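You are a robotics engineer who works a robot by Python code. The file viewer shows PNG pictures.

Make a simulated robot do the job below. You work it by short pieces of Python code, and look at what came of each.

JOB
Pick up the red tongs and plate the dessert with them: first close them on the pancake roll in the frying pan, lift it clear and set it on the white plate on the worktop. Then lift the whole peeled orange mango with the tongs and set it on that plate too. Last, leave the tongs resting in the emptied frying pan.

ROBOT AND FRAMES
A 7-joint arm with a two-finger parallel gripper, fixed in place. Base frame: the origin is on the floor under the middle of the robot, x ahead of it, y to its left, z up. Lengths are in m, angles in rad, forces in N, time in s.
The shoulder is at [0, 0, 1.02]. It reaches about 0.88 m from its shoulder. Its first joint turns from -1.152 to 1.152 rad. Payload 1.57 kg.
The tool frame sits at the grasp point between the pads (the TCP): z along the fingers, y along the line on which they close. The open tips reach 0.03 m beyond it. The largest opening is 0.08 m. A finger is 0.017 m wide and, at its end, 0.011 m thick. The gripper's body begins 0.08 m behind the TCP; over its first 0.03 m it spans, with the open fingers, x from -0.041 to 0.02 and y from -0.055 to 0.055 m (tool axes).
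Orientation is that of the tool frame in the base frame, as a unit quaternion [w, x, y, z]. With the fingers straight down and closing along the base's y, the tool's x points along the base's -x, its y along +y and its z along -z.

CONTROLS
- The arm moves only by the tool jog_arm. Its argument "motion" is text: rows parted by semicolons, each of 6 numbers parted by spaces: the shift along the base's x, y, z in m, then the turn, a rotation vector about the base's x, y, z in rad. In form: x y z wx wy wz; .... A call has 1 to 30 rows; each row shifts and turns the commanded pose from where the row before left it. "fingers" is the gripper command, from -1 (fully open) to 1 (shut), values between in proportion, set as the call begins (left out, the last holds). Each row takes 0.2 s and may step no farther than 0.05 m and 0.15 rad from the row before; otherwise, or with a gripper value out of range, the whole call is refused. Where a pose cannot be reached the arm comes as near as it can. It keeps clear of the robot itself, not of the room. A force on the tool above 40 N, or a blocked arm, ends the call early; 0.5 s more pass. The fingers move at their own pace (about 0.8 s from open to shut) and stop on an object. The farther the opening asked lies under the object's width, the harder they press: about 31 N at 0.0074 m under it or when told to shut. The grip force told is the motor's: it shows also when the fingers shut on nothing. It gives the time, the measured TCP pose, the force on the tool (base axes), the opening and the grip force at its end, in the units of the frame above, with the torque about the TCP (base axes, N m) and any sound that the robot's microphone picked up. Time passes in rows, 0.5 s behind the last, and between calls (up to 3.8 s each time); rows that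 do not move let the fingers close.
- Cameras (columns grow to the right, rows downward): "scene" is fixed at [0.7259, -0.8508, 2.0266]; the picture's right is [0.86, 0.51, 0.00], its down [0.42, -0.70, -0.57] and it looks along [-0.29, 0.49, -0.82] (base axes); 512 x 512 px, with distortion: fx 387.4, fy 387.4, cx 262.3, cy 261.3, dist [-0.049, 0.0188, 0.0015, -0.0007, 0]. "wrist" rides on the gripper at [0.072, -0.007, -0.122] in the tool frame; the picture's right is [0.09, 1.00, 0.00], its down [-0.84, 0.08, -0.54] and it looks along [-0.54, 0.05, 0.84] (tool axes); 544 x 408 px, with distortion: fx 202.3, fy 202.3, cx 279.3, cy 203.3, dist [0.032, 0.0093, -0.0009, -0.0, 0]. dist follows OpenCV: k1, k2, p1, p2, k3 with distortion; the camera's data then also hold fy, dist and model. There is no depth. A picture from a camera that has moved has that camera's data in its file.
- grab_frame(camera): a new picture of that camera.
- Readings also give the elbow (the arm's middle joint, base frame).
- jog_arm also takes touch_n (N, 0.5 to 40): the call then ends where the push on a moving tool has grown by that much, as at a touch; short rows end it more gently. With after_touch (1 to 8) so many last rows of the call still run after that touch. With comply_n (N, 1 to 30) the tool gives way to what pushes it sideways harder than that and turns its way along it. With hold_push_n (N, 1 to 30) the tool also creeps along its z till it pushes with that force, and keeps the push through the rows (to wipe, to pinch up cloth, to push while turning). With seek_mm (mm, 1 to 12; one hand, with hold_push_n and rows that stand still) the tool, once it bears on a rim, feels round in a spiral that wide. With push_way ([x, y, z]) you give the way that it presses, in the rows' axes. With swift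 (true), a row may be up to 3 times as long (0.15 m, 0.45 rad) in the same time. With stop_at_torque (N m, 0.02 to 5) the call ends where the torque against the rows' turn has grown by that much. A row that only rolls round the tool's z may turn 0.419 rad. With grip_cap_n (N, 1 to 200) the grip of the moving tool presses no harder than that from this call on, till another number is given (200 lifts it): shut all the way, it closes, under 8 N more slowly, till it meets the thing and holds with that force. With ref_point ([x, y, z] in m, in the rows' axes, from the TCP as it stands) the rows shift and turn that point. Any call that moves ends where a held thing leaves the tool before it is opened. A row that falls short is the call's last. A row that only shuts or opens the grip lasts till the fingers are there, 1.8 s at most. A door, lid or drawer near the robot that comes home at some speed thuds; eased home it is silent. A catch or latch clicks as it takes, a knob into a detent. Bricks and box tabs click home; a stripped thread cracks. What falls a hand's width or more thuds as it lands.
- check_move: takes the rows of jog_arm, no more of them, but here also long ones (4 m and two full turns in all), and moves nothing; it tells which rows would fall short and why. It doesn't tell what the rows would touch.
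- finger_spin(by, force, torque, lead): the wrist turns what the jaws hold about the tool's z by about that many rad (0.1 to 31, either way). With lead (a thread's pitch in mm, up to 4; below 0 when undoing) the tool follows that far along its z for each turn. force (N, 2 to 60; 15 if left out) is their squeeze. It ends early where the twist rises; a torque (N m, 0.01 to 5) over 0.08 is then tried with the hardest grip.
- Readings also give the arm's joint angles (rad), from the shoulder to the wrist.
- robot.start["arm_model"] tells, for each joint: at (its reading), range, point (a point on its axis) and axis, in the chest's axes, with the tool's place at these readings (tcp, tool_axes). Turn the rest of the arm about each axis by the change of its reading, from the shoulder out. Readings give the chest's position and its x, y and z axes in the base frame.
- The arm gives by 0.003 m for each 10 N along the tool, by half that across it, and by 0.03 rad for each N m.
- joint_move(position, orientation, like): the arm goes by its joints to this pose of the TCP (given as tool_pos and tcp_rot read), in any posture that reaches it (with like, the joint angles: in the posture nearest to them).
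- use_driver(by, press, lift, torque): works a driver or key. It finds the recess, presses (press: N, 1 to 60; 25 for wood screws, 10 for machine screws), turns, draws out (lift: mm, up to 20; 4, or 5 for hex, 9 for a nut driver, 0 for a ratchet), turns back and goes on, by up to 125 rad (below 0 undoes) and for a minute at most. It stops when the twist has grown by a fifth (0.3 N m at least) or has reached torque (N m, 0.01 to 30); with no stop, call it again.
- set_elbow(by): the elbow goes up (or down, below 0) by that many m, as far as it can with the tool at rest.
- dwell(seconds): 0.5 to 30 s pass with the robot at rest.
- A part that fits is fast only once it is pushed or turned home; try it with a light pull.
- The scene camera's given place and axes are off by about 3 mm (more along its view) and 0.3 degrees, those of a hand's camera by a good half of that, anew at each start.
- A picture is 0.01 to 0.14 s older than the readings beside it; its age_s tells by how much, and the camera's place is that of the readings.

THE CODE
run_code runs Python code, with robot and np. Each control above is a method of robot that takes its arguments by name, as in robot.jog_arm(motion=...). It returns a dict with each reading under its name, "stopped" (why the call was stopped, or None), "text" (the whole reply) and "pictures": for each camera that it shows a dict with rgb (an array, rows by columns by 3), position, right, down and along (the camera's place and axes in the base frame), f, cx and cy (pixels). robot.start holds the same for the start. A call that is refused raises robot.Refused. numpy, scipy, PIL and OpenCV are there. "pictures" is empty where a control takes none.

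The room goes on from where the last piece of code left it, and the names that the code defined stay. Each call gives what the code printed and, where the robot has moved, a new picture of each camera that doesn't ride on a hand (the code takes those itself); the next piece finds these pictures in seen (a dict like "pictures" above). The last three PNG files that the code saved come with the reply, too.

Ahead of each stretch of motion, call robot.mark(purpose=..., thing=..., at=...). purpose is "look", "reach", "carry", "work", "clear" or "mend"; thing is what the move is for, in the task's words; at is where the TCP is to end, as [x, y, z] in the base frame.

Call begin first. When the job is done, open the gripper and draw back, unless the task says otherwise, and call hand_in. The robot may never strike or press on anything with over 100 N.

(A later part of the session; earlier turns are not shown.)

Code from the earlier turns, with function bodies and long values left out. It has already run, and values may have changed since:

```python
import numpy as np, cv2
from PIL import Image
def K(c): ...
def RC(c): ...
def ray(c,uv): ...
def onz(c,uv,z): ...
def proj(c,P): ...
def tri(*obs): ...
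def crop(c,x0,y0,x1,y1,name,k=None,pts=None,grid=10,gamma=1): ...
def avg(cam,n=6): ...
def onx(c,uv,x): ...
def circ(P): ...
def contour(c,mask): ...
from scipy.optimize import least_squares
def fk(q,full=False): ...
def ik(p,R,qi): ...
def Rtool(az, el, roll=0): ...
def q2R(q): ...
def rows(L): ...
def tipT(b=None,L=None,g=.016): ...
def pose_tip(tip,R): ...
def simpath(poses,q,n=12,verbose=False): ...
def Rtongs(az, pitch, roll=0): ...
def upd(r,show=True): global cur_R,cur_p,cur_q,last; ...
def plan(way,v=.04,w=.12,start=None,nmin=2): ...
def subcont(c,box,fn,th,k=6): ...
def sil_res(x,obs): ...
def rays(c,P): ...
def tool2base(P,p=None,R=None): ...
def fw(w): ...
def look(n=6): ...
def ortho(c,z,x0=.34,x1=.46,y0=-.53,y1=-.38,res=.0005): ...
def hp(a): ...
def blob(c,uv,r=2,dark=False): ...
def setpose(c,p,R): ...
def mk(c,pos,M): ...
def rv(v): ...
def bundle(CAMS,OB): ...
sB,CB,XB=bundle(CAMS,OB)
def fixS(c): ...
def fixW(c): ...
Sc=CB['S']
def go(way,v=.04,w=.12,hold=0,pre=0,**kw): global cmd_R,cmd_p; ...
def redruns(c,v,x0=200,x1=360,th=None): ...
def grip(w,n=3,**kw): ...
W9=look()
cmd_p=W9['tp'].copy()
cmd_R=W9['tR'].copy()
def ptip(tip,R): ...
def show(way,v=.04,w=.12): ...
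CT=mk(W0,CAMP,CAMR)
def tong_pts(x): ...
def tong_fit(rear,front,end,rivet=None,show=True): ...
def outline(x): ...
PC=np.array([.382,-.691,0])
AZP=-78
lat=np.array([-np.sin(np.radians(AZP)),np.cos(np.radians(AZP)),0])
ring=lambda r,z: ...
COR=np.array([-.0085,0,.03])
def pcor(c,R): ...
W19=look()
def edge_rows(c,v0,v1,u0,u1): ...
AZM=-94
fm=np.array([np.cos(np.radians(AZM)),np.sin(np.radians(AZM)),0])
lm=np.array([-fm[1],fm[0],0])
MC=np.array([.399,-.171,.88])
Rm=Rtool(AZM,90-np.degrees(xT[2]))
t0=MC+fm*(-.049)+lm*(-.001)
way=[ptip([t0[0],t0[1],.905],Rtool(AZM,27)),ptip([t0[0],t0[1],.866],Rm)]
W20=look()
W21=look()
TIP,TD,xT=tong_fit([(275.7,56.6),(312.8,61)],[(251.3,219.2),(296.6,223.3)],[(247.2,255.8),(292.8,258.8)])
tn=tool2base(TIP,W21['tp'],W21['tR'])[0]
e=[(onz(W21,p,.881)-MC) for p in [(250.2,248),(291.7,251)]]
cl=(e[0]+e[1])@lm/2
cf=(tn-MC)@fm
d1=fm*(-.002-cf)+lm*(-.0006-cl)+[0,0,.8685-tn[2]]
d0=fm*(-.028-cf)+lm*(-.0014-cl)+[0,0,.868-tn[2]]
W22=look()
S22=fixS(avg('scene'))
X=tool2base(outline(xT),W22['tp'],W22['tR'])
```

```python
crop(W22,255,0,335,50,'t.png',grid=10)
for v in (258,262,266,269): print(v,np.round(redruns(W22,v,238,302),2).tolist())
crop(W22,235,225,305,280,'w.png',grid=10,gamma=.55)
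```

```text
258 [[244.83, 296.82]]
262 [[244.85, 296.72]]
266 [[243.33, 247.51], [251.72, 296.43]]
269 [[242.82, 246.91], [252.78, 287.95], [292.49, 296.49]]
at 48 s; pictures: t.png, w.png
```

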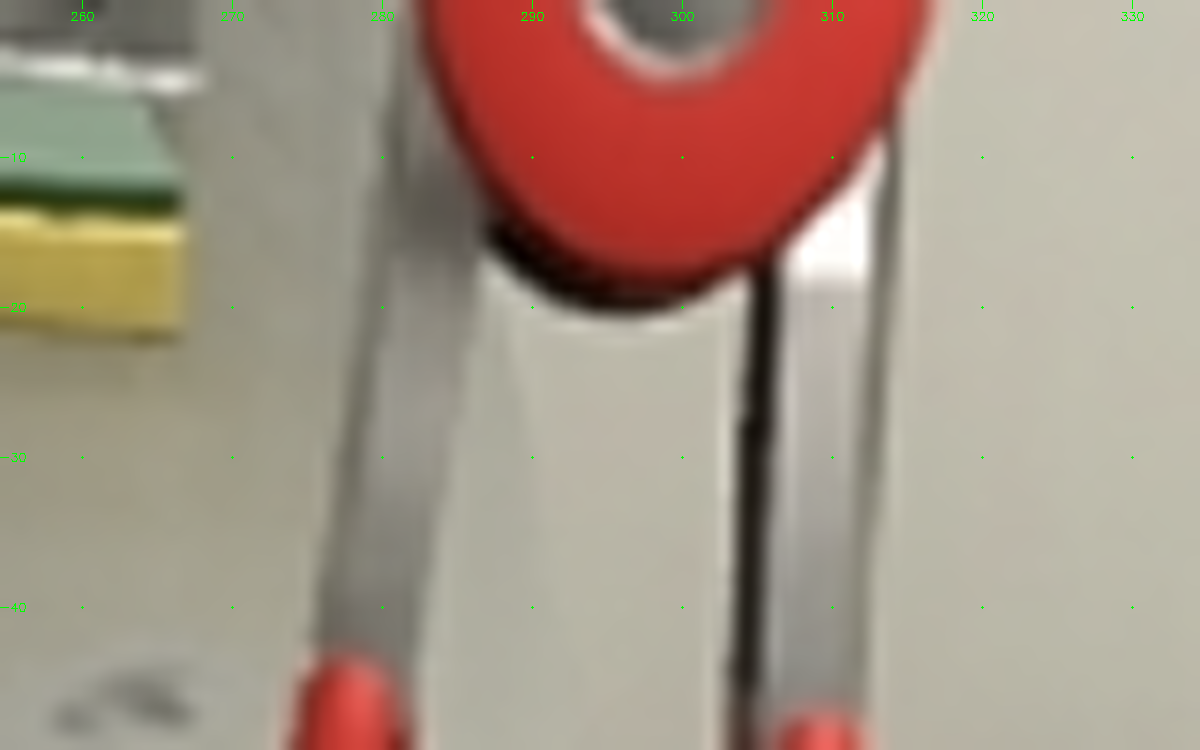

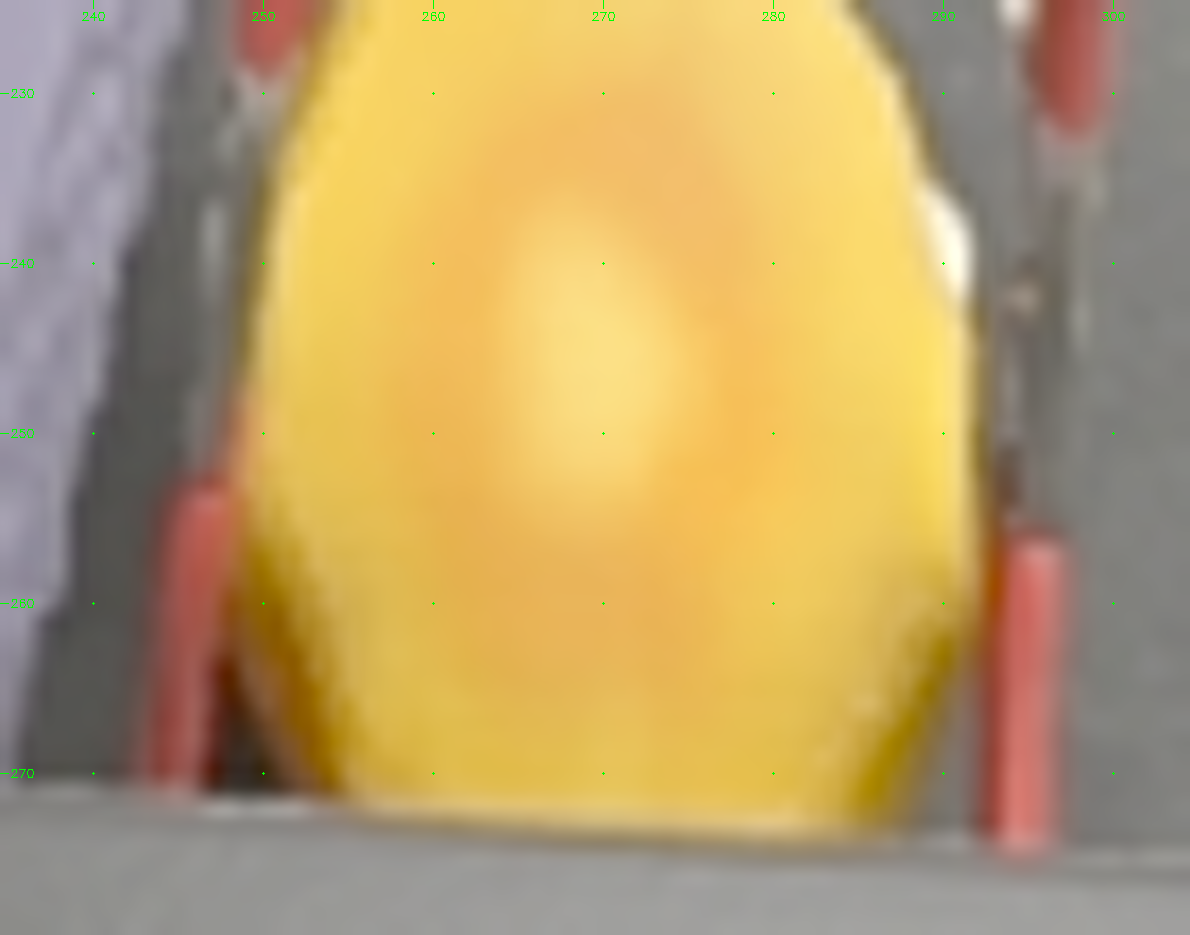

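```python
def tong_fit2(rear,front,pad,end=None,show=True):
    t=np.linspace(-1.5,1.5,61)
    def f(x):
        P,d,n,H=tong_pts(x);r=[]
        for i,sg in enumerate((-1,1)):
            r+=list(proj(CT,P(.0145,.009,sg))[0]-rear[i]);r+=list((proj(CT,P(.154,.009,sg))[0]-front[i])*.7);r+=list((proj(CT,P(SPAD,.007,sg))[0]-pad[i])*[.5,1])
        return np.array(r)
    s=least_squares(f,xT);P,d,n,H=tong_pts(s.x);tip=P(.259,0,0)
    if show: print('beta %.1f'%np.degrees(s.x[2]),'corner s %.4f h %.4f'%((COR-H)@d,(COR-H)@n),'tip',tip,'gap cc %.4f'%(2*(.0066+s.x[3]*.259)),'res',s.fun.round(1))
    return tip,d,s.x
P,d,n,H=tong_pts(xT)
for SPAD in (.195,.2,.205): print(SPAD,proj(CT,[P(SPAD,.007,-1),P(SPAD,.007,1)]))
SPAD=.2
tong_fit2([(275.7,56.6),(312.8,61)],[(251.3,219.2),(296.6,223.3)],[(249.6,235.6),(294.4,239)])
TIP2,TD2,xT2=tong_fit2([(278,43.3),(309.5,47.2)],[(250,229),(297.5,232.5)],[(246.5,252.7),(295.3,256.3)])
tn=tool2base(TIP2,W22['tp'],W22['tR'])[0];print('tip',tn,(tn-MC)@fm,(tn-MC)@lm);cn=tool2base(COR,W22['tp'],W22['tR'])[0];print(cn,(cn-MC)@fm,(cn-MC)@lm)
# cross-section: outlines cast on the plane through the mango's middle
def onplane(c,uv,f=-.004):
    o,d=ray(c,uv);P=o+d*((MC+fm*f-o)@fm)/(d@fm);return ((P-MC)@lm,P[2])
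def section(c,f=-.004):
    Lg,Zg=np.meshgrid(np.arange(-.05,.05,.0002),np.arange(.92,.84,-.0002));Pp=MC+fm*f+Lg.reshape(-1,1)*lm;Pp[:,2]=Zg.ravel();uv=proj(c,Pp).astype(np.float32)
    a=cv2.remap(c['rgb'],uv[:,0].reshape(Lg.shape),uv[:,1].reshape(Lg.shape),cv2.INTER_CUBIC);a=(255*(a/255.)**.7).astype(np.uint8);a[::50,::5]=(0,255,0);a[::5,::50]=(0,255,0);return a
Image.fromarray(np.hstack([section(CB['W1']),section(W9),section(W21)])).save('t.png')
```

```text
0.195 [[249.8007 235.517 ]
 [294.4802 238.5978]]
0.2 [[249.5314 237.346 ]
 [294.3013 240.4115]]
0.205 [[249.2709 239.1144]
 [294.1285 242.1651]]
beta 67.1 corner s 0.1116 h 0.0005 tip [-0.144   0.0001  0.0878] gap cc 0.0664 res [-0.4  0.1  0.3 -0.4 -0.3  0.6  0.4  0.  -0.1 -1.   0.   0.3]
beta 80.4 corner s 0.1096 h -0.0007 tip [-0.156   0.0003  0.0542] gap cc 0.0673 res [-0.7  0.1  0.2 -0.7 -0.   0.6  0.7  0.1 -0.2 -0.8  0.   0.2]
tip [ 0.4013 -0.1353  0.8685] -0.03573185258381858 -0.0001801472715914358
[ 0.3996 -0.1667  1.0146] -0.004369532275515013 0.00034290923920563015
at 48 s; pictures: t.png
```

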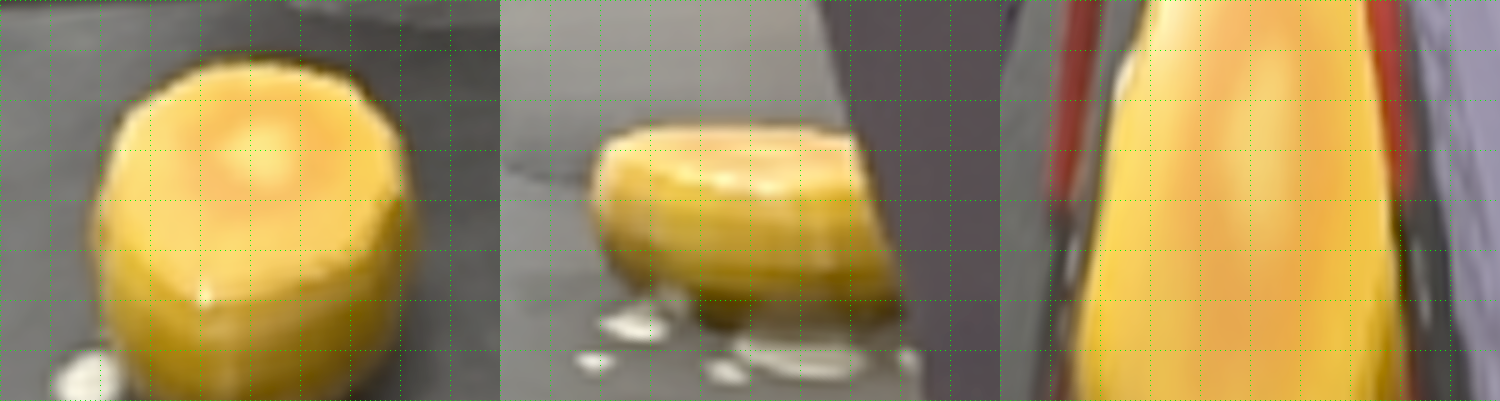

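```python
SPAD=.196
TIP,TD,xT=tong_fit2([(278,43.3),(309.5,47.2)],[(250,229),(297.5,232.5)],[(246.5,252.7),(295.3,256.3)])
Rm=Rtool(AZM,90-np.degrees(xT[2]));tm=MC+fm*(-.002)+lm*.0004
way=[(cmd_p+[0,0,.016],cmd_R),ptip([tm[0],tm[1],.896],Rm)]
show(way,v=.01,w=.06)
robot.mark(purpose='mend',thing='peeled orange mango',at=way[-1][0].round(3).tolist())
go(way,v=.01,w=.06)
W23=look();S23=fixS(avg('scene'));X=tool2base(outline(xT),W23['tp'],W23['tR']);tn=tool2base(TIP,W23['tp'],W23['tR'])[0];print('tip',tn,(tn-MC)@fm,(tn-MC)@lm)
crop(W23,230,190,320,290,'w.png',grid=10,pts=proj(W23,np.r_[X,[MC+lm*.031-[0,0,.004],MC-lm*.031-[0,0,.004]]]),gamma=.7)
crop(S23,255,230,315,295,'s.png',gamma=.8,pts=proj(S23,X))
```

```text
beta 82.4 corner s 0.1090 h 0.0002 tip [-0.1571  0.0001  0.0501] gap cc 0.0675 res [-0.2  0.1  0.1 -0.2 -0.1  0.3  0.3 -0.  -0.1 -0.3  0.1 -0.1]
tip [ 0.401 -0.131  0.871] tcp [ 0.401 -0.141  1.035] wrist [0.415 0.064 1.115] 0.431 [-0.15  0.25  0.55  1.58 -1.16  1.45 -0.74] 0.0 ytilt 0.0
tip [ 0.401 -0.131  0.873] tcp [ 0.401 -0.141  1.038] wrist [0.415 0.064 1.118] 0.431 [-0.15  0.25  0.55  1.58 -1.16  1.45 -0.75] 0.0 ytilt 0.0
tip [ 0.401 -0.131  0.88 ] tcp [ 0.401 -0.141  1.045] wrist [0.415 0.064 1.125] 0.433 [-0.15  0.24  0.54  1.58 -1.15  1.46 -0.77] 0.0 ytilt 0.0
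tip [ 0.401 -0.131  0.887] tcp [ 0.401 -0.141  1.051] wrist [0.415 0.064 1.131] 0.434 [-0.15  0.23  0.53  1.57 -1.15  1.47 -0.78] 0.0 ytilt 0.0
tip [ 0.401 -0.133  0.889] tcp [ 0.401 -0.141  1.054] wrist [0.415 0.065 1.131] 0.435 [-0.15  0.23  0.53  1.57 -1.16  1.48 -0.78] 0.0 ytilt 0.0
tip [ 0.401 -0.138  0.891] tcp [ 0.401 -0.141  1.056] wrist [0.415 0.068 1.127] 0.434 [-0.16  0.24  0.54  1.57 -1.18  1.5  -0.77] 0.0 ytilt 0.0
tip [ 0.4   -0.146  0.892] tcp [ 0.401 -0.141  1.057] wrist [0.416 0.071 1.117] 0.433 [-0.17  0.26  0.55  1.57 -1.21  1.53 -0.74] 0.0 ytilt 0.0
tip [ 0.4   -0.157  0.894] tcp [ 0.401 -0.141  1.058] wrist [0.416 0.075 1.104] 0.431 [-0.18  0.28  0.56  1.57 -1.25  1.58 -0.71] 0.0 ytilt 0.0
tip [ 0.4   -0.166  0.895] tcp [ 0.402 -0.14   1.058] wrist [0.417 0.077 1.092] 0.43 [-0.18  0.3   0.57  1.57 -1.28  1.61 -0.68] 0.0 ytilt 0.0
tip [ 0.4   -0.169  0.896] tcp [ 0.402 -0.14   1.058] wrist [0.417 0.078 1.088] 0.43 [-0.18  0.3   0.57  1.57 -1.29  1.63 -0.67] 0.0 ytilt 0.0
9 every row is in reach
time: 49.7
tool_pos: [0.4024, -0.141, 1.057]
tcp_rot: [-0.481, -0.513, 0.551, -0.449]
ft_force: [1.0, -0.3, -1.2]
ft_torque: [0.05, 0.01, -0.05]
gripper_width: 0.0404
finger_force: 2.5
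joint angles: [-0.185, 0.307, 0.574, 1.564, -1.29, 1.627, -0.67]
elbow: [0.21, 0.0372, 1.2929]
joints allow a turn about the tool's z of: [4.014, -2.269]
rows 9 pos err [ 0.0007 -0.0006 -0.0014] [ 0.0008  0.0005 -0.0007] rot err [ 0.0007 -0.0013 -0.0005] [ 0.0013 -0.0015  0.0014]
tip [ 0.4005 -0.1689  0.895 ] -0.002187660322077036 0.00132528171485973
at 50 s; pictures: scene, w.png, s.png
```

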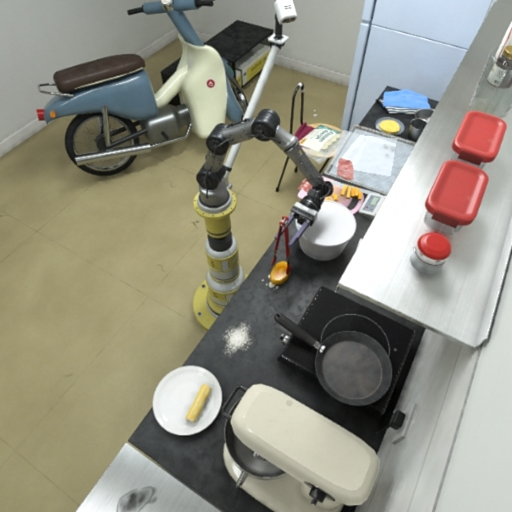

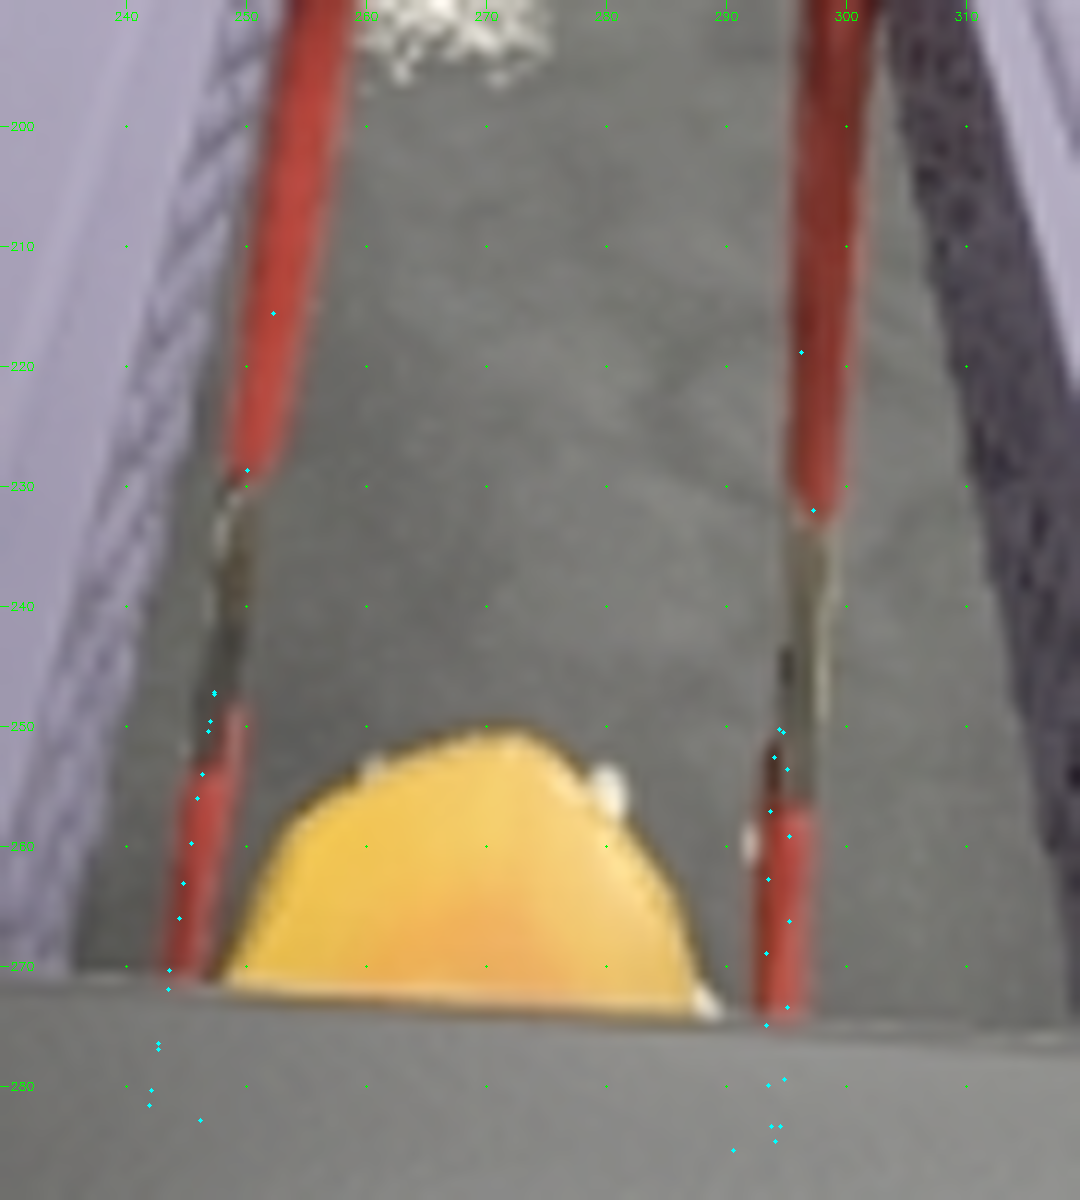

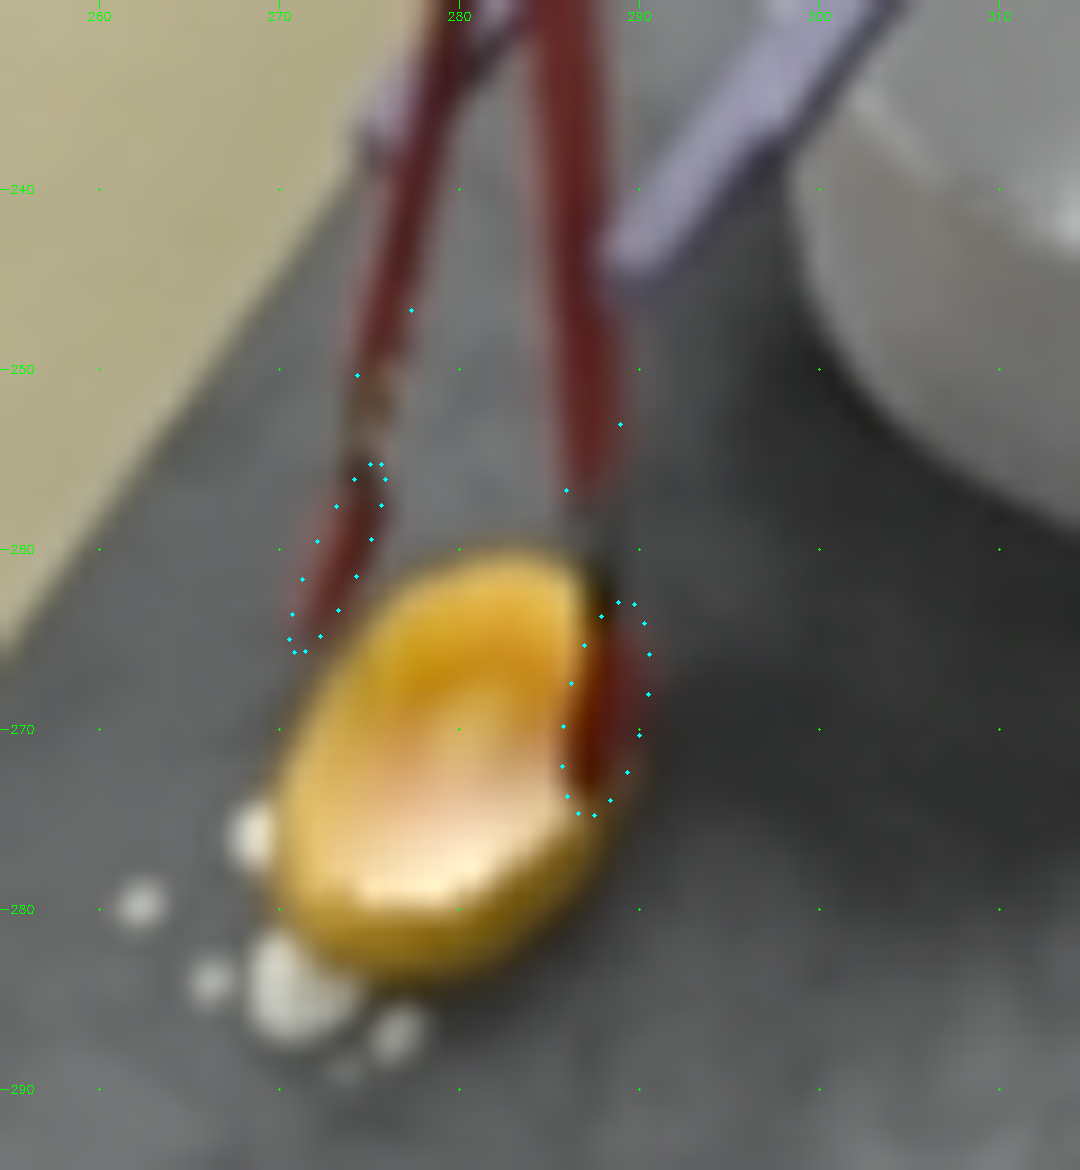

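```python
dd=onz(W23,(280,255.4),.8605)-onz(W19,blob(W19,(282,197.7)),.8605);print(dd@fm,dd@lm)
dl=(.0004+dd@lm)-(tn-MC)@lm;print(dl);assert abs(dl)<.002
way=[(cmd_p+lm*dl+[0,0,-.005],cmd_R),(cmd_p+lm*dl+[0,0,-.0265],cmd_R)]
robot.mark(purpose='reach',thing='peeled orange mango',at=way[-1][0].round(3).tolist())
go(way,v=.004,hold=3,touch_n=5)
W24=look();S24=fixS(avg('scene'));X=tool2base(outline(xT),W24['tp'],W24['tR']);tn=tool2base(TIP,W24['tp'],W24['tR'])[0];print('tip',tn,(tn-MC)@fm,(tn-MC)@lm)
crop(W24,230,190,320,290,'w.png',grid=10,pts=proj(W24,X),gamma=.7)
crop(W24,255,10,335,60,'t.png',grid=10,pts=proj(W24,X))
crop(S24,255,230,315,295,'s.png',gamma=.8,pts=proj(S24,X))
```

```text
0.002236110954535428 -0.0006083711312126104
-0.0015336528460723404
time: 52.1
tool_pos: [0.4006, -0.1403, 1.033]
tcp_rot: [-0.48, -0.514, 0.55, -0.45]
ft_force: [0.1, 0.3, -0.7]
mean force: [0.14, 0.13, -0.61]
ft_torque: [0.07, -0.03, 0.0]
gripper_width: 0.0409
finger_force: 3.9
joint angles: [-0.185, 0.34, 0.606, 1.564, -1.286, 1.609, -0.607]
elbow: [0.2242, 0.0414, 1.2789]
joints allow a turn about the tool's z of: [3.84, -2.443]
rows 11 pos err [ 0.0005 -0.      0.0011] [ 0.0001  0.0001 -0.    ] rot err [ 0.0007 -0.0016  0.0035] [ 0.0018 -0.0019  0.0004]
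tip [ 0.3987 -0.1685  0.8696] -0.002465929098525955 -0.00045898814117157515
at 52 s; pictures: scene, w.png, t.png, s.png
```

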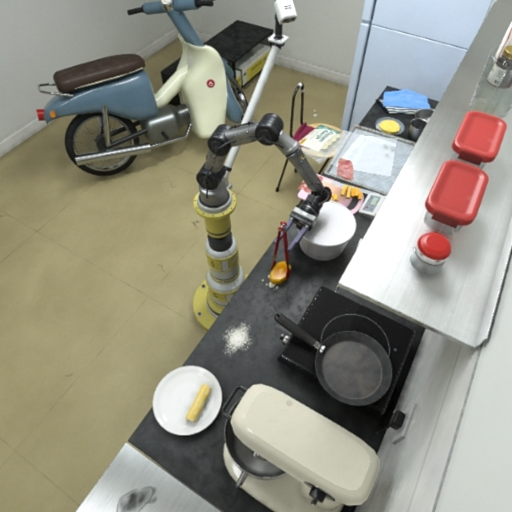

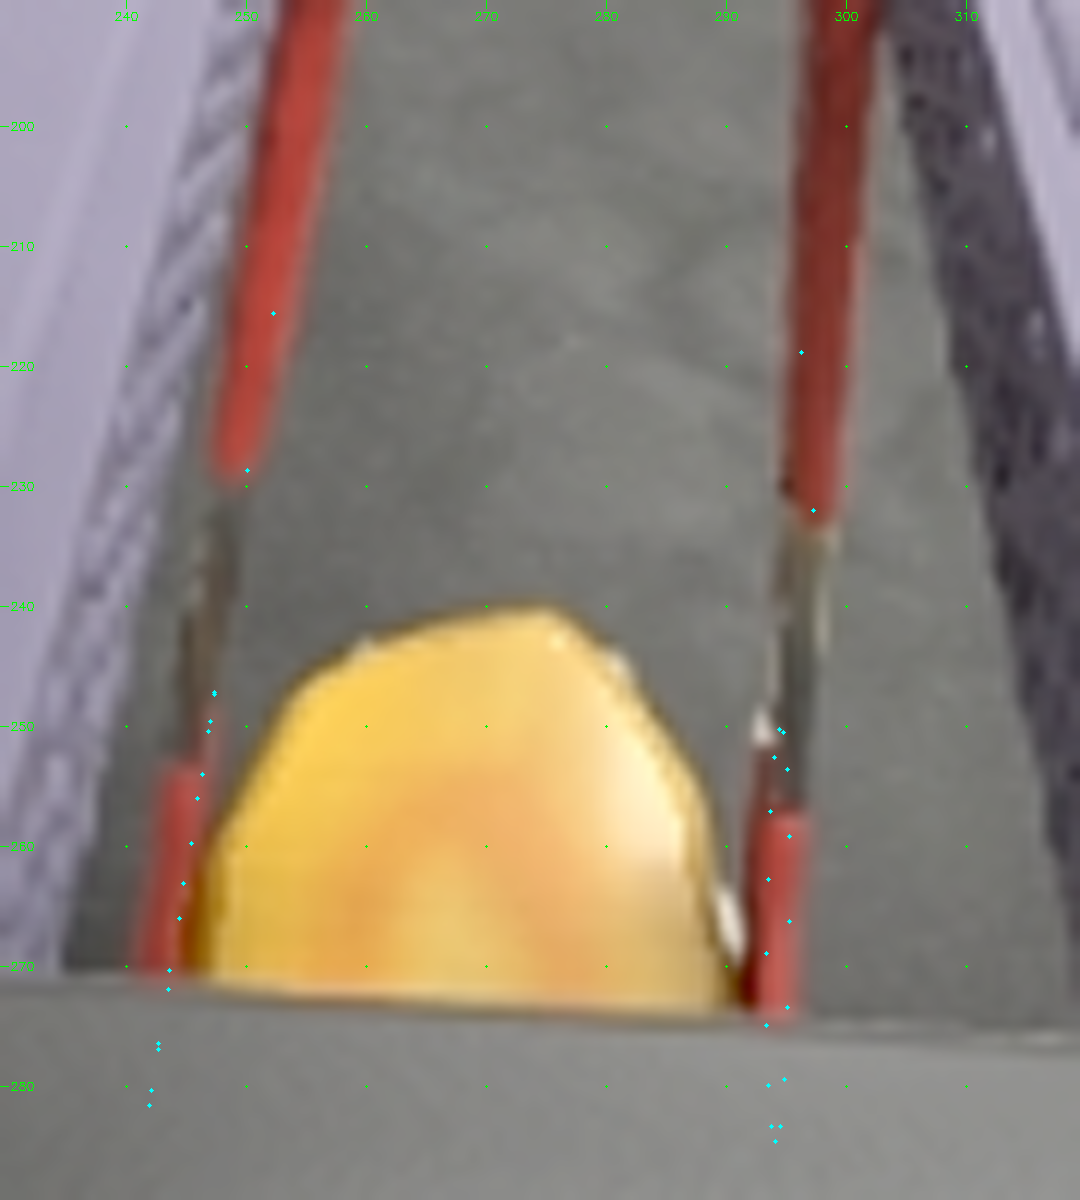

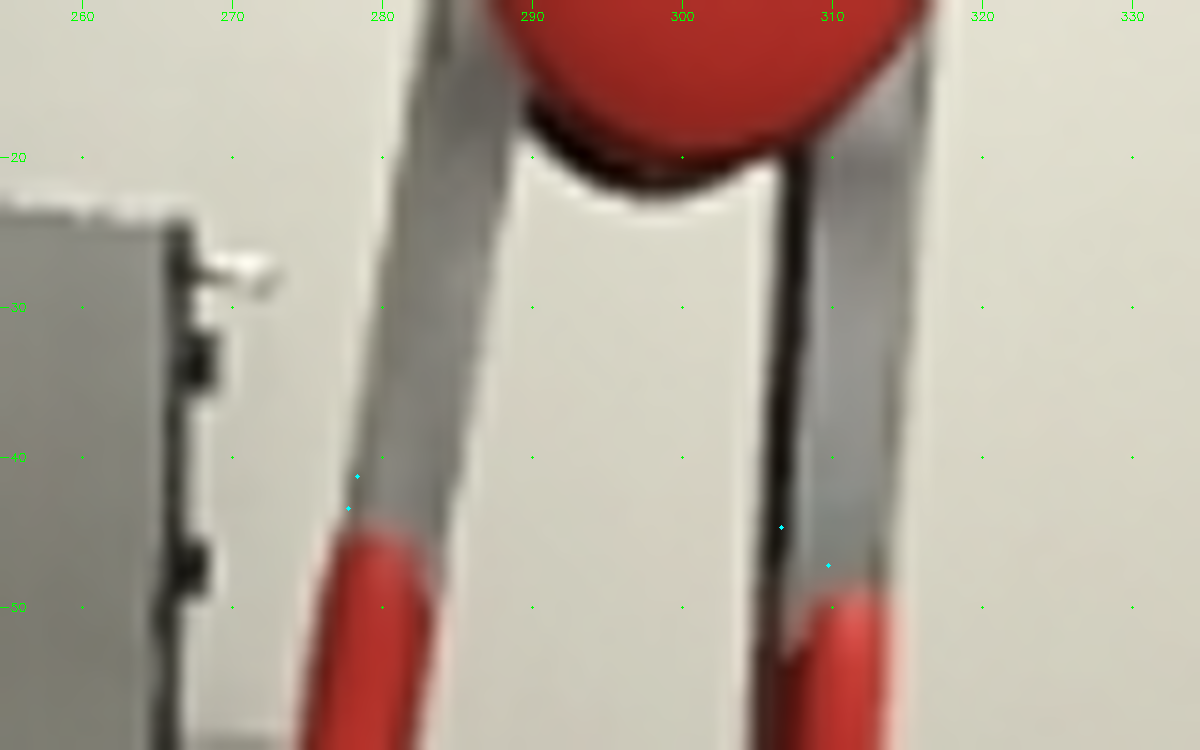

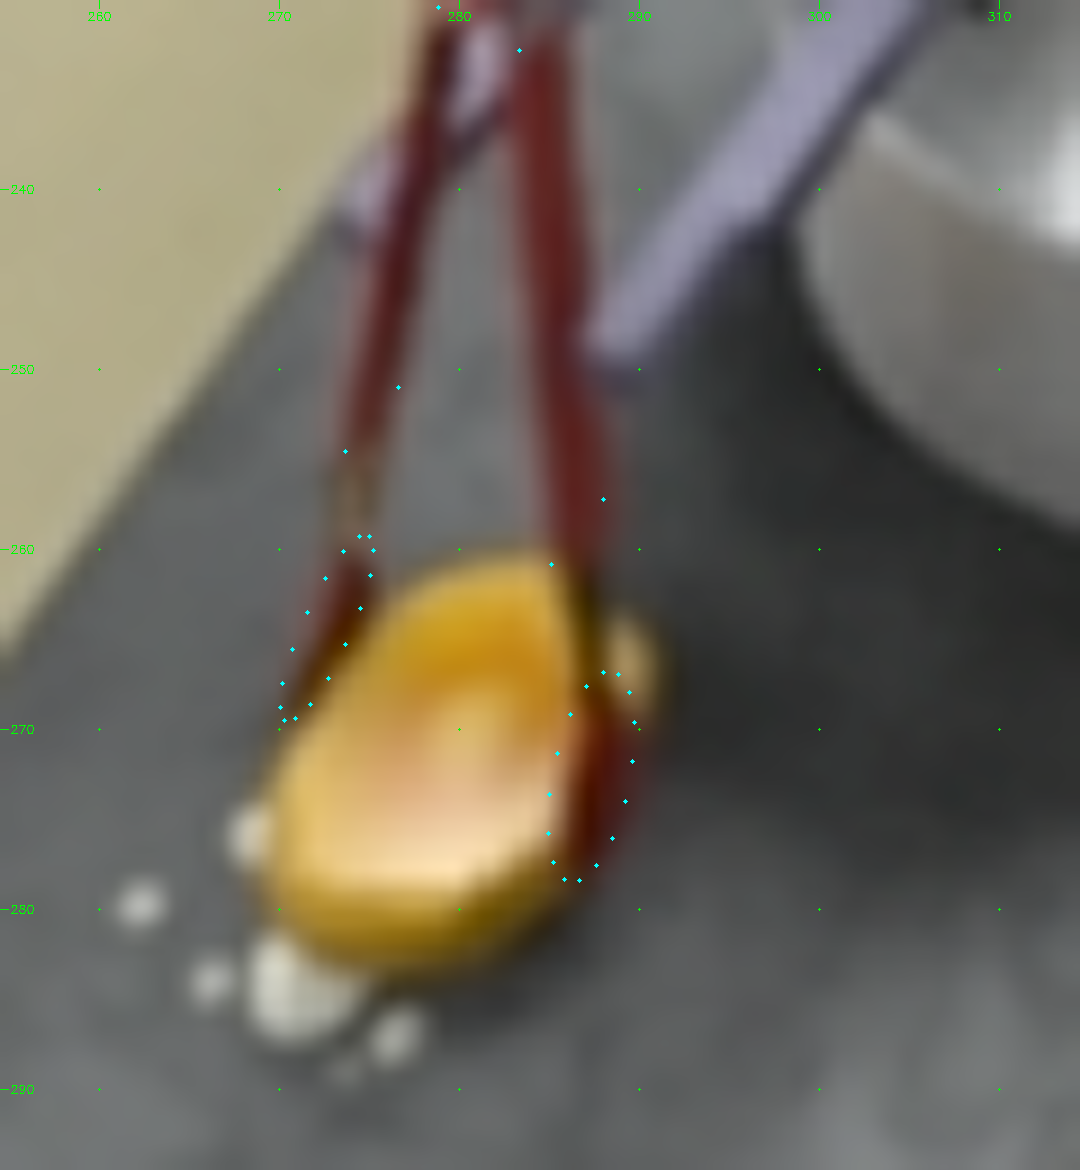

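```python
robot.mark(purpose='work',thing='peeled orange mango',at=(cmd_p+[0,0,-.005]).round(3).tolist())
go([(cmd_p+[0,0,-.005],cmd_R)],v=.004)
r=grip(0,2,grip_cap_n=18)
W25=look();S25=fixS(avg('scene'));X=tool2base(outline(xT),W25['tp'],W25['tR']);tn=tool2base(TIP,W25['tp'],W25['tR'])[0];print('tip',tn,(tn-MC)@fm,(tn-MC)@lm)
crop(W25,230,190,320,290,'w.png',grid=10,pts=proj(W25,X),gamma=.7)
crop(S25,255,230,315,295,'s.png',gamma=.8,pts=proj(S25,X))
```

```text
time: 52.9
tool_pos: [0.4014, -0.1402, 1.0262]
tcp_rot: [-0.482, -0.512, 0.551, -0.449]
ft_force: [0.1, 0.7, -1.2]
ft_torque: [-0.01, 0.0, -0.04]
gripper_width: 0.0409
finger_force: 4.2
joint angles: [-0.185, 0.351, 0.609, 1.559, -1.286, 1.607, -0.597]
elbow: [0.2278, 0.0443, 1.2752]
joints allow a turn about the tool's z of: [3.84, -2.443]
rows 3 pos err [ 0.0013  0.0001 -0.0007] [0.0012 0.0003 0.0003] rot err [-0.0013 -0.0011 -0.0025] [ 0.001  -0.0032  0.0002]
asked 0 width 0.0391 force 15.3 mean [-0.35, 0.14, -0.08] None
tip [ 0.3994 -0.169   0.8645] -0.0020121111526545214 0.00024207340720352633
at 54 s; pictures: scene, w.png, s.png
```

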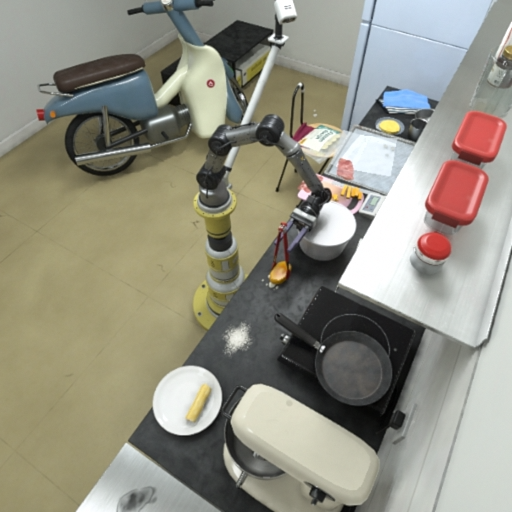

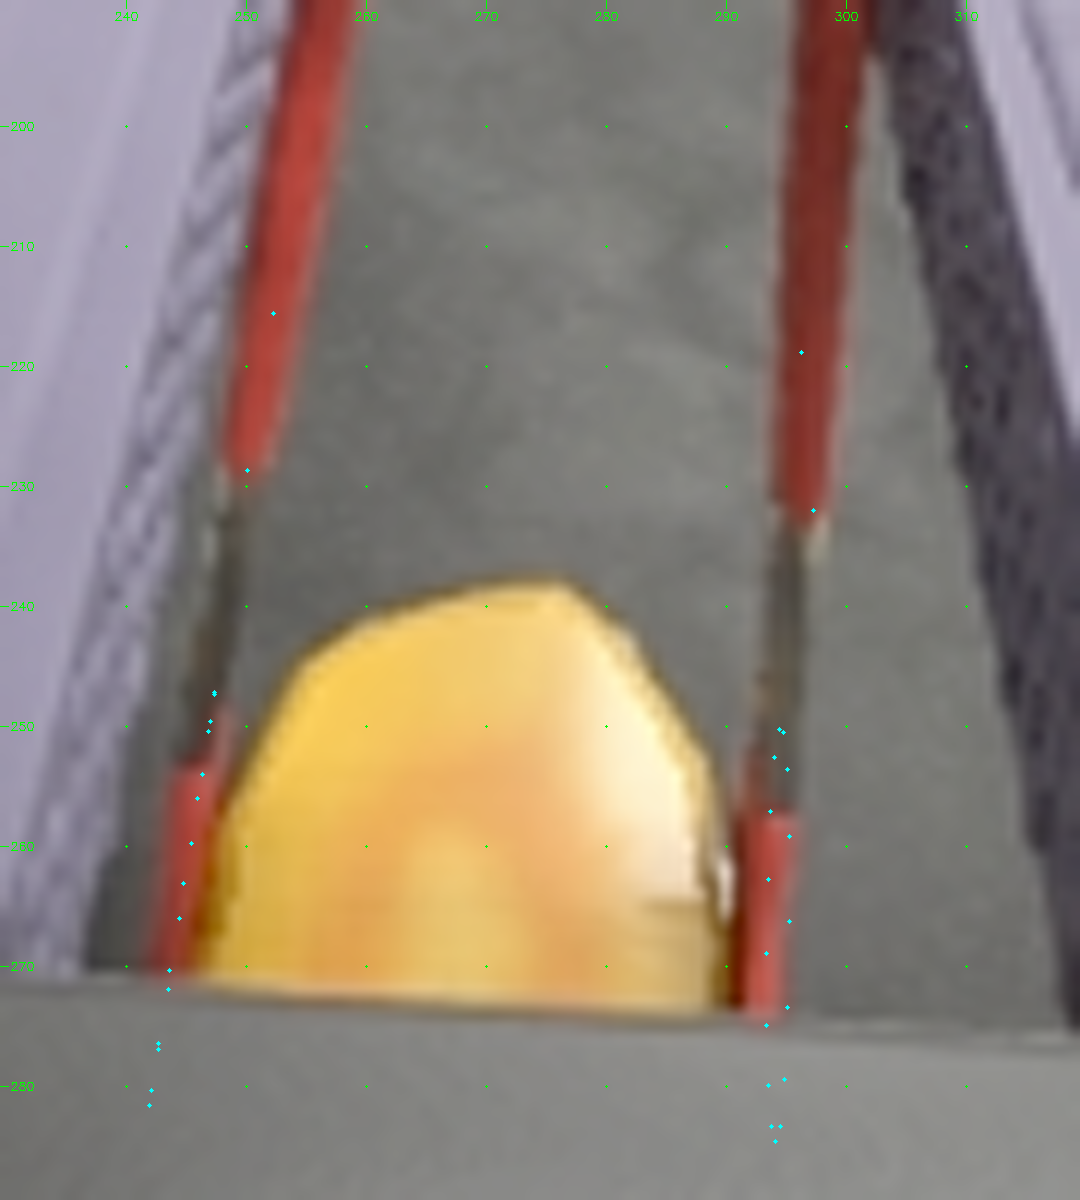

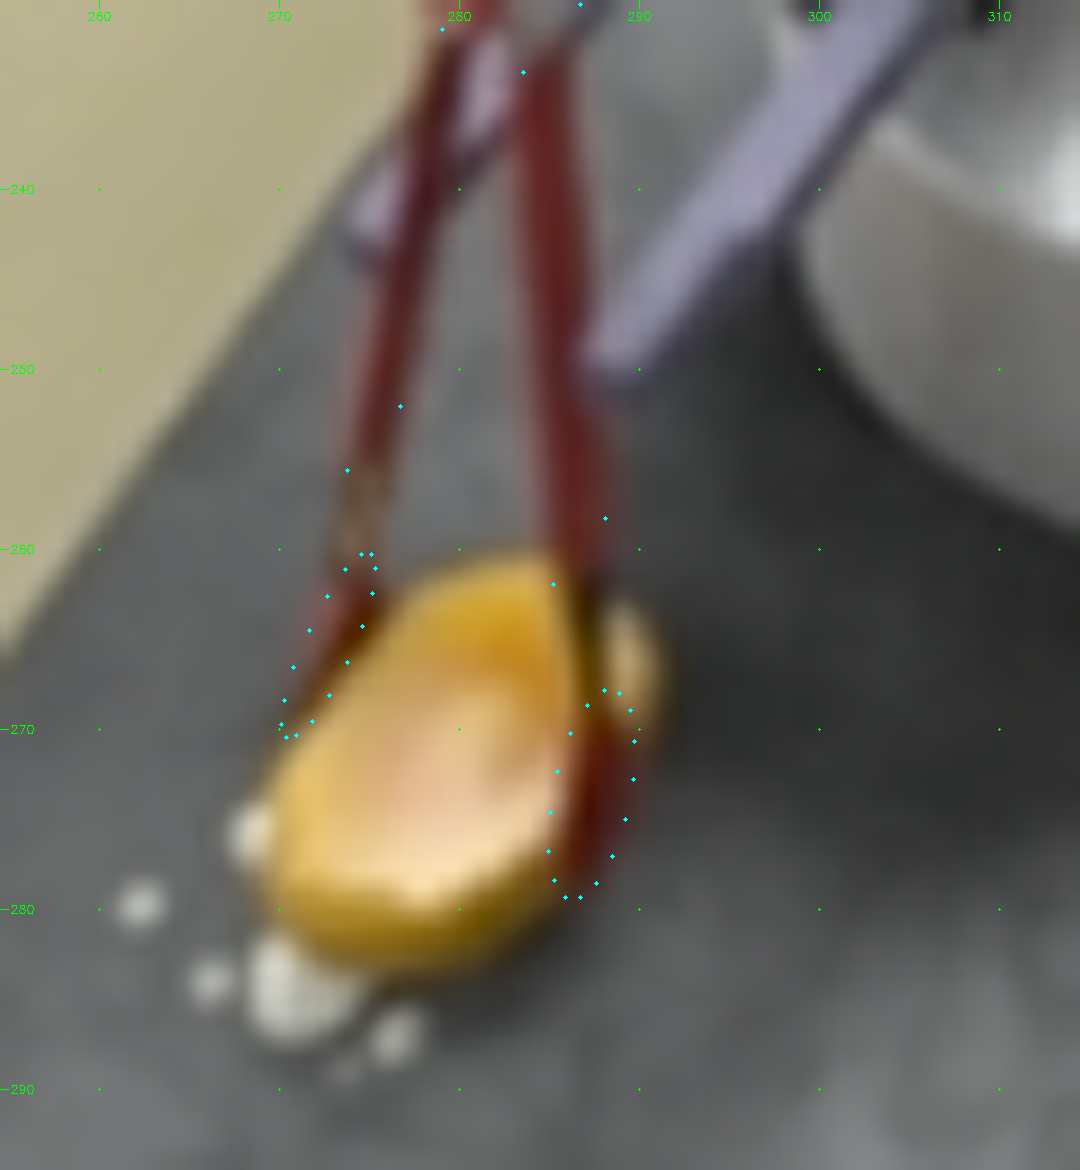

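```python
tmp=PC-lat*.029;Rmp=Rtool(AZP,90-np.degrees(xT[2]))
robot.mark(purpose='carry',thing='peeled orange mango',at=ptip(tmp+[0,0,.872],Rmp)[0].round(3).tolist())
go([(cmd_p+[0,-.002,.02],cmd_R)],v=.006,hold=4)
W26=look();S26=fixS(avg('scene'))
def strip(cs,box,name='t.png',k=7,gamma=.8):
    ims=[]
    for c in cs: crop(c,*box,name,k=k,grid=10,gamma=gamma);ims.append(np.array(Image.open(name)))
    Image.fromarray(np.hstack(ims)).save(name)
strip([W25,W26],(230,215,310,285));strip([S25,S26],(255,240,310,295),'s.png',10)
```

```text
time: 55.6
tool_pos: [0.4002, -0.1422, 1.0462]
tcp_rot: [-0.481, -0.514, 0.551, -0.449]
ft_force: [-0.1, 1.5, -2.1]
mean force: [0.07, 0.07, -2.61]
ft_torque: [0.07, 0.01, -0.02]
gripper_width: 0.0386
finger_force: 16.5
joint angles: [-0.182, 0.314, 0.588, 1.573, -1.29, 1.616, -0.641]
elbow: [0.2178, 0.0413, 1.2887]
joints allow a turn about the tool's z of: [3.84, -2.443]
rows 9 pos err [ 0.0001  0.0001 -0.0007] [-0.0004  0.0007  0.0006] rot err [ 0.0016 -0.0004  0.0006] [ 0.0025 -0.0022  0.0011]
at 56 s; pictures: scene, t.png, s.png
```

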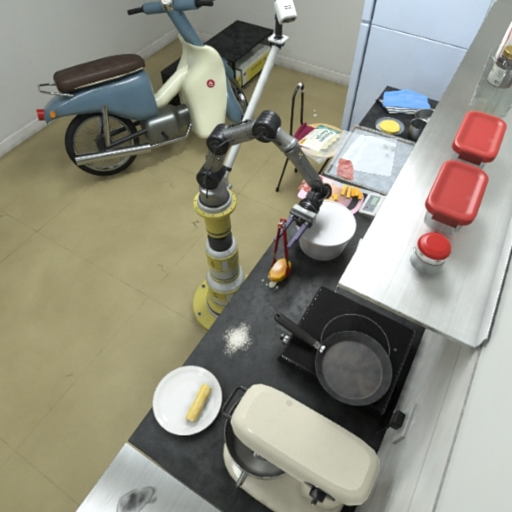

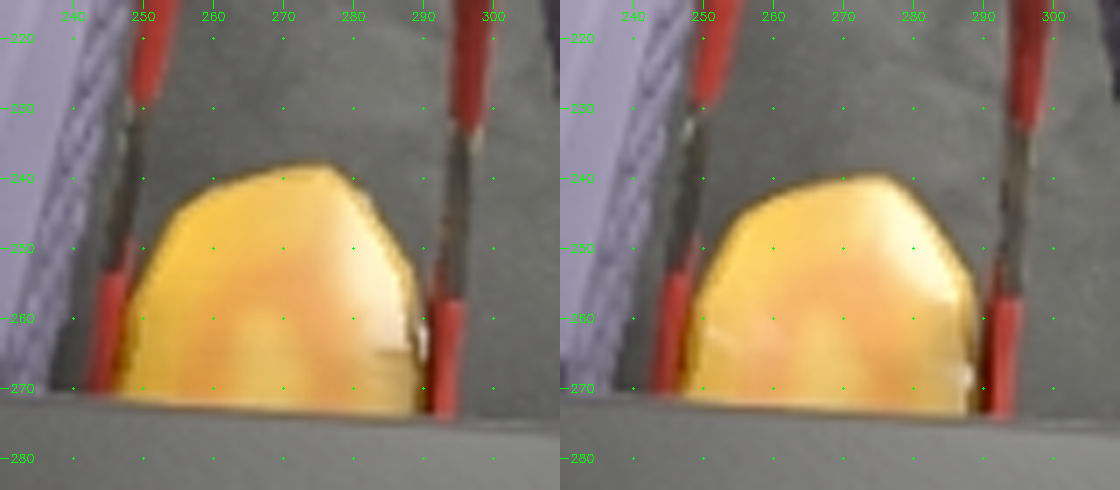

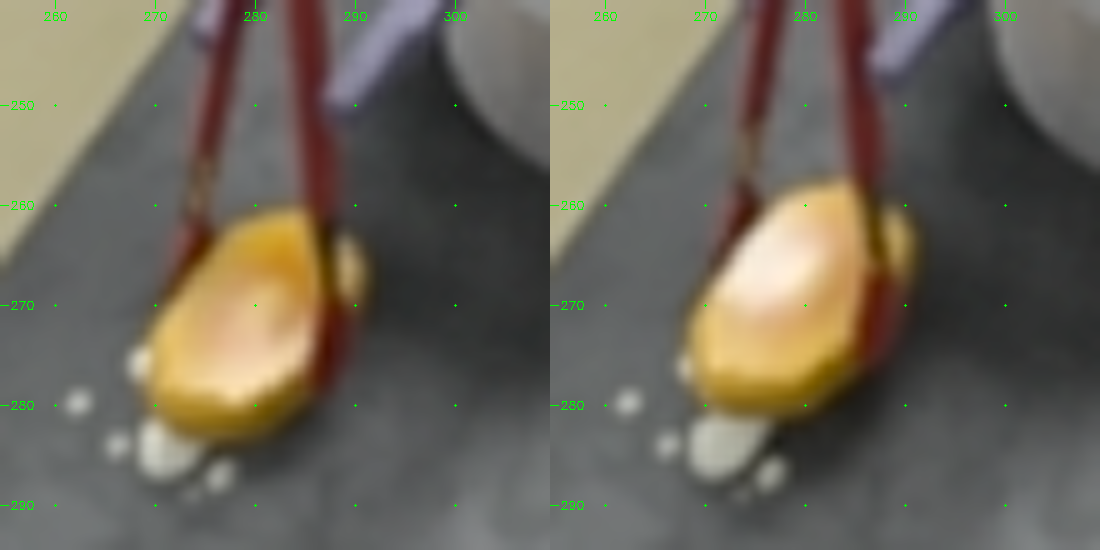

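```python
def topv(c):
    im=c['rgb'].astype(float);s_=(im[225:255,268:279,0]-im[225:255,268:279,2]).mean(1);i=np.argmax(s_>55);return 225+i-(s_[i]-55)/(s_[i]-s_[i-1])
upd(robot.dwell(seconds=1.0))
W27=look();print(topv(W25),topv(W26),topv(W27))
fp=np.array([lat[1],-lat[0],0])
rc=subcont(S26,(175,375,220,430),lambda a:a[...,0]-a[...,2],40);P=np.array([onz(Sc,p,.881) for p in rc])-PC;print('roll lat',(P@lat).min(),(P@lat).max(),'along',(P@fp).min(),(P@fp).max())
way=[ptip([.385,-.36,.905],Rtool(-88,90-np.degrees(xT[2]))),ptip([.362,-.58,.912],Rtool(-80,90-np.degrees(xT[2]))),ptip(tmp+[0,0,.905],Rmp)]
show(way,v=.03)
```

```text
time: 56.6
tool_pos: [0.4002, -0.1421, 1.0462]
tcp_rot: [-0.481, -0.514, 0.551, -0.449]
ft_force: [0.5, -0.1, -2.3]
mean force: [-0.02, 0.17, -2.67]
ft_torque: [0.04, 0.0, -0.02]
gripper_width: 0.0386
finger_force: 17.4
joint angles: [-0.182, 0.314, 0.588, 1.573, -1.29, 1.616, -0.641]
elbow: [0.2178, 0.0413, 1.2887]
238.1158878504673 239.6602870813397 239.69099756690997
roll lat 0.015201523504983105 0.055914288717058426 along -0.05705406079692824 0.05395884307329578
tip [ 0.398 -0.171  0.885] tcp [ 0.4   -0.142  1.047] wrist [0.415 0.076 1.076] 0.426 [-0.18  0.32  0.59  1.57 -1.29  1.62 -0.64] 0.0 ytilt -0.0
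tip [ 0.398 -0.179  0.886] tcp [ 0.4   -0.15   1.048] wrist [0.414 0.069 1.077] 0.424 [-0.16  0.31  0.59  1.58 -1.31  1.6  -0.64] 0.0 ytilt -0.0
tip [ 0.396 -0.202  0.889] tcp [ 0.398 -0.173  1.051] wrist [0.41  0.046 1.081] 0.417 [-0.11  0.28  0.6   1.61 -1.36  1.56 -0.65] 0.0 ytilt -0.0
tip [ 0.394 -0.233  0.893] tcp [ 0.396 -0.204  1.055] wrist [0.404 0.015 1.085] 0.409 [-0.04  0.26  0.6   1.63 -1.43  1.51 -0.65] 0.0 ytilt -0.0
tip [ 0.392 -0.264  0.897] tcp [ 0.393 -0.235  1.059] wrist [ 0.397 -0.016  1.089] 0.404 [ 0.04  0.23  0.6   1.65 -1.51  1.45 -0.66] 0.0 ytilt -0.0
tip [ 0.39  -0.295  0.9  ] tcp [ 0.39  -0.266  1.062] wrist [ 0.391 -0.047  1.092] 0.401 [ 0.12  0.22  0.61  1.66 -1.58  1.39 -0.66] 0.0 ytilt -0.0
tip [ 0.388 -0.326  0.903] tcp [ 0.387 -0.297  1.065] wrist [ 0.384 -0.078  1.095] 0.399 [ 0.2   0.21  0.61  1.67 -1.66  1.33 -0.66] 0.0 ytilt -0.0
tip [ 0.385 -0.357  0.905] tcp [ 0.384 -0.328  1.067] wrist [ 0.377 -0.109  1.097] 0.4 [ 0.28  0.2   0.61  1.67 -1.74  1.27 -0.66] 0.0 ytilt -0.0
tip [ 0.383 -0.387  0.906] tcp [ 0.381 -0.359  1.069] wrist [ 0.37  -0.14   1.098] 0.403 [ 0.36  0.21  0.61  1.65 -1.82  1.21 -0.66] 0.0 ytilt -0.0
tip [ 0.379 -0.418  0.908] tcp [ 0.377 -0.39   1.07 ] wrist [ 0.361 -0.171  1.1  ] 0.408 [ 0.44  0.22  0.6   1.64 -1.9   1.14 -0.65] 0.0 ytilt -0.0
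tip [ 0.376 -0.449  0.909] tcp [ 0.373 -0.421  1.071] wrist [ 0.352 -0.203  1.101] 0.415 [ 0.52  0.23  0.6   1.61 -1.98  1.08 -0.64] 0.0 ytilt -0.0
tip [ 0.372 -0.48   0.91 ] tcp [ 0.369 -0.452  1.073] wrist [ 0.343 -0.234  1.102] 0.424 [ 0.6   0.25  0.59  1.58 -2.06  1.01 -0.63] 0.0 ytilt -0.0
tip [ 0.369 -0.511  0.911] tcp [ 0.365 -0.483  1.074] wrist [ 0.335 -0.266  1.103] 0.436 [ 0.67  0.28  0.58  1.54 -2.14  0.95 -0.62] 0.0 ytilt -0.0
tip [ 0.366 -0.542  0.912] tcp [ 0.361 -0.514  1.074] wrist [ 0.327 -0.297  1.104] 0.45 [ 0.74  0.32  0.57  1.48 -2.21  0.88 -0.6 ] 0.0 ytilt -0.0
tip [ 0.363 -0.573  0.912] tcp [ 0.358 -0.545  1.074] wrist [ 0.32  -0.329  1.104] 0.467 [ 0.8   0.36  0.55  1.42 -2.27  0.82 -0.6 ] 0.0 ytilt -0.0
tip [ 0.36  -0.604  0.912] tcp [ 0.355 -0.576  1.074] wrist [ 0.315 -0.36   1.103] 0.486 [ 0.85  0.42  0.52  1.35 -2.31  0.76 -0.59] 0.0 ytilt -0.0
tip [ 0.358 -0.635  0.91 ] tcp [ 0.352 -0.607  1.072] wrist [ 0.31  -0.392  1.102] 0.507 [ 0.9   0.49  0.49  1.27 -2.35  0.69 -0.59] 0.0 ytilt -0.0
tip [ 0.356 -0.666  0.908] tcp [ 0.35  -0.638  1.07 ] wrist [ 0.306 -0.423  1.1  ] 0.529 [ 0.95  0.57  0.45  1.18 -2.38  0.63 -0.6 ] 0.0 ytilt -0.0
tip [ 0.354 -0.689  0.906] tcp [ 0.348 -0.661  1.068] wrist [ 0.303 -0.447  1.098] 0.546 [ 0.97  0.63  0.42  1.11 -2.39  0.58 -0.61] 0.0 ytilt -0.0
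tip [ 0.354 -0.697  0.905] tcp [ 0.348 -0.669  1.067] wrist [ 0.302 -0.455  1.097] 0.552 [ 0.98  0.65  0.41  1.09 -2.39  0.57 -0.61] 0.0 ytilt -0.0
19 every row is in reach
at 57 s; pictures: scene
```

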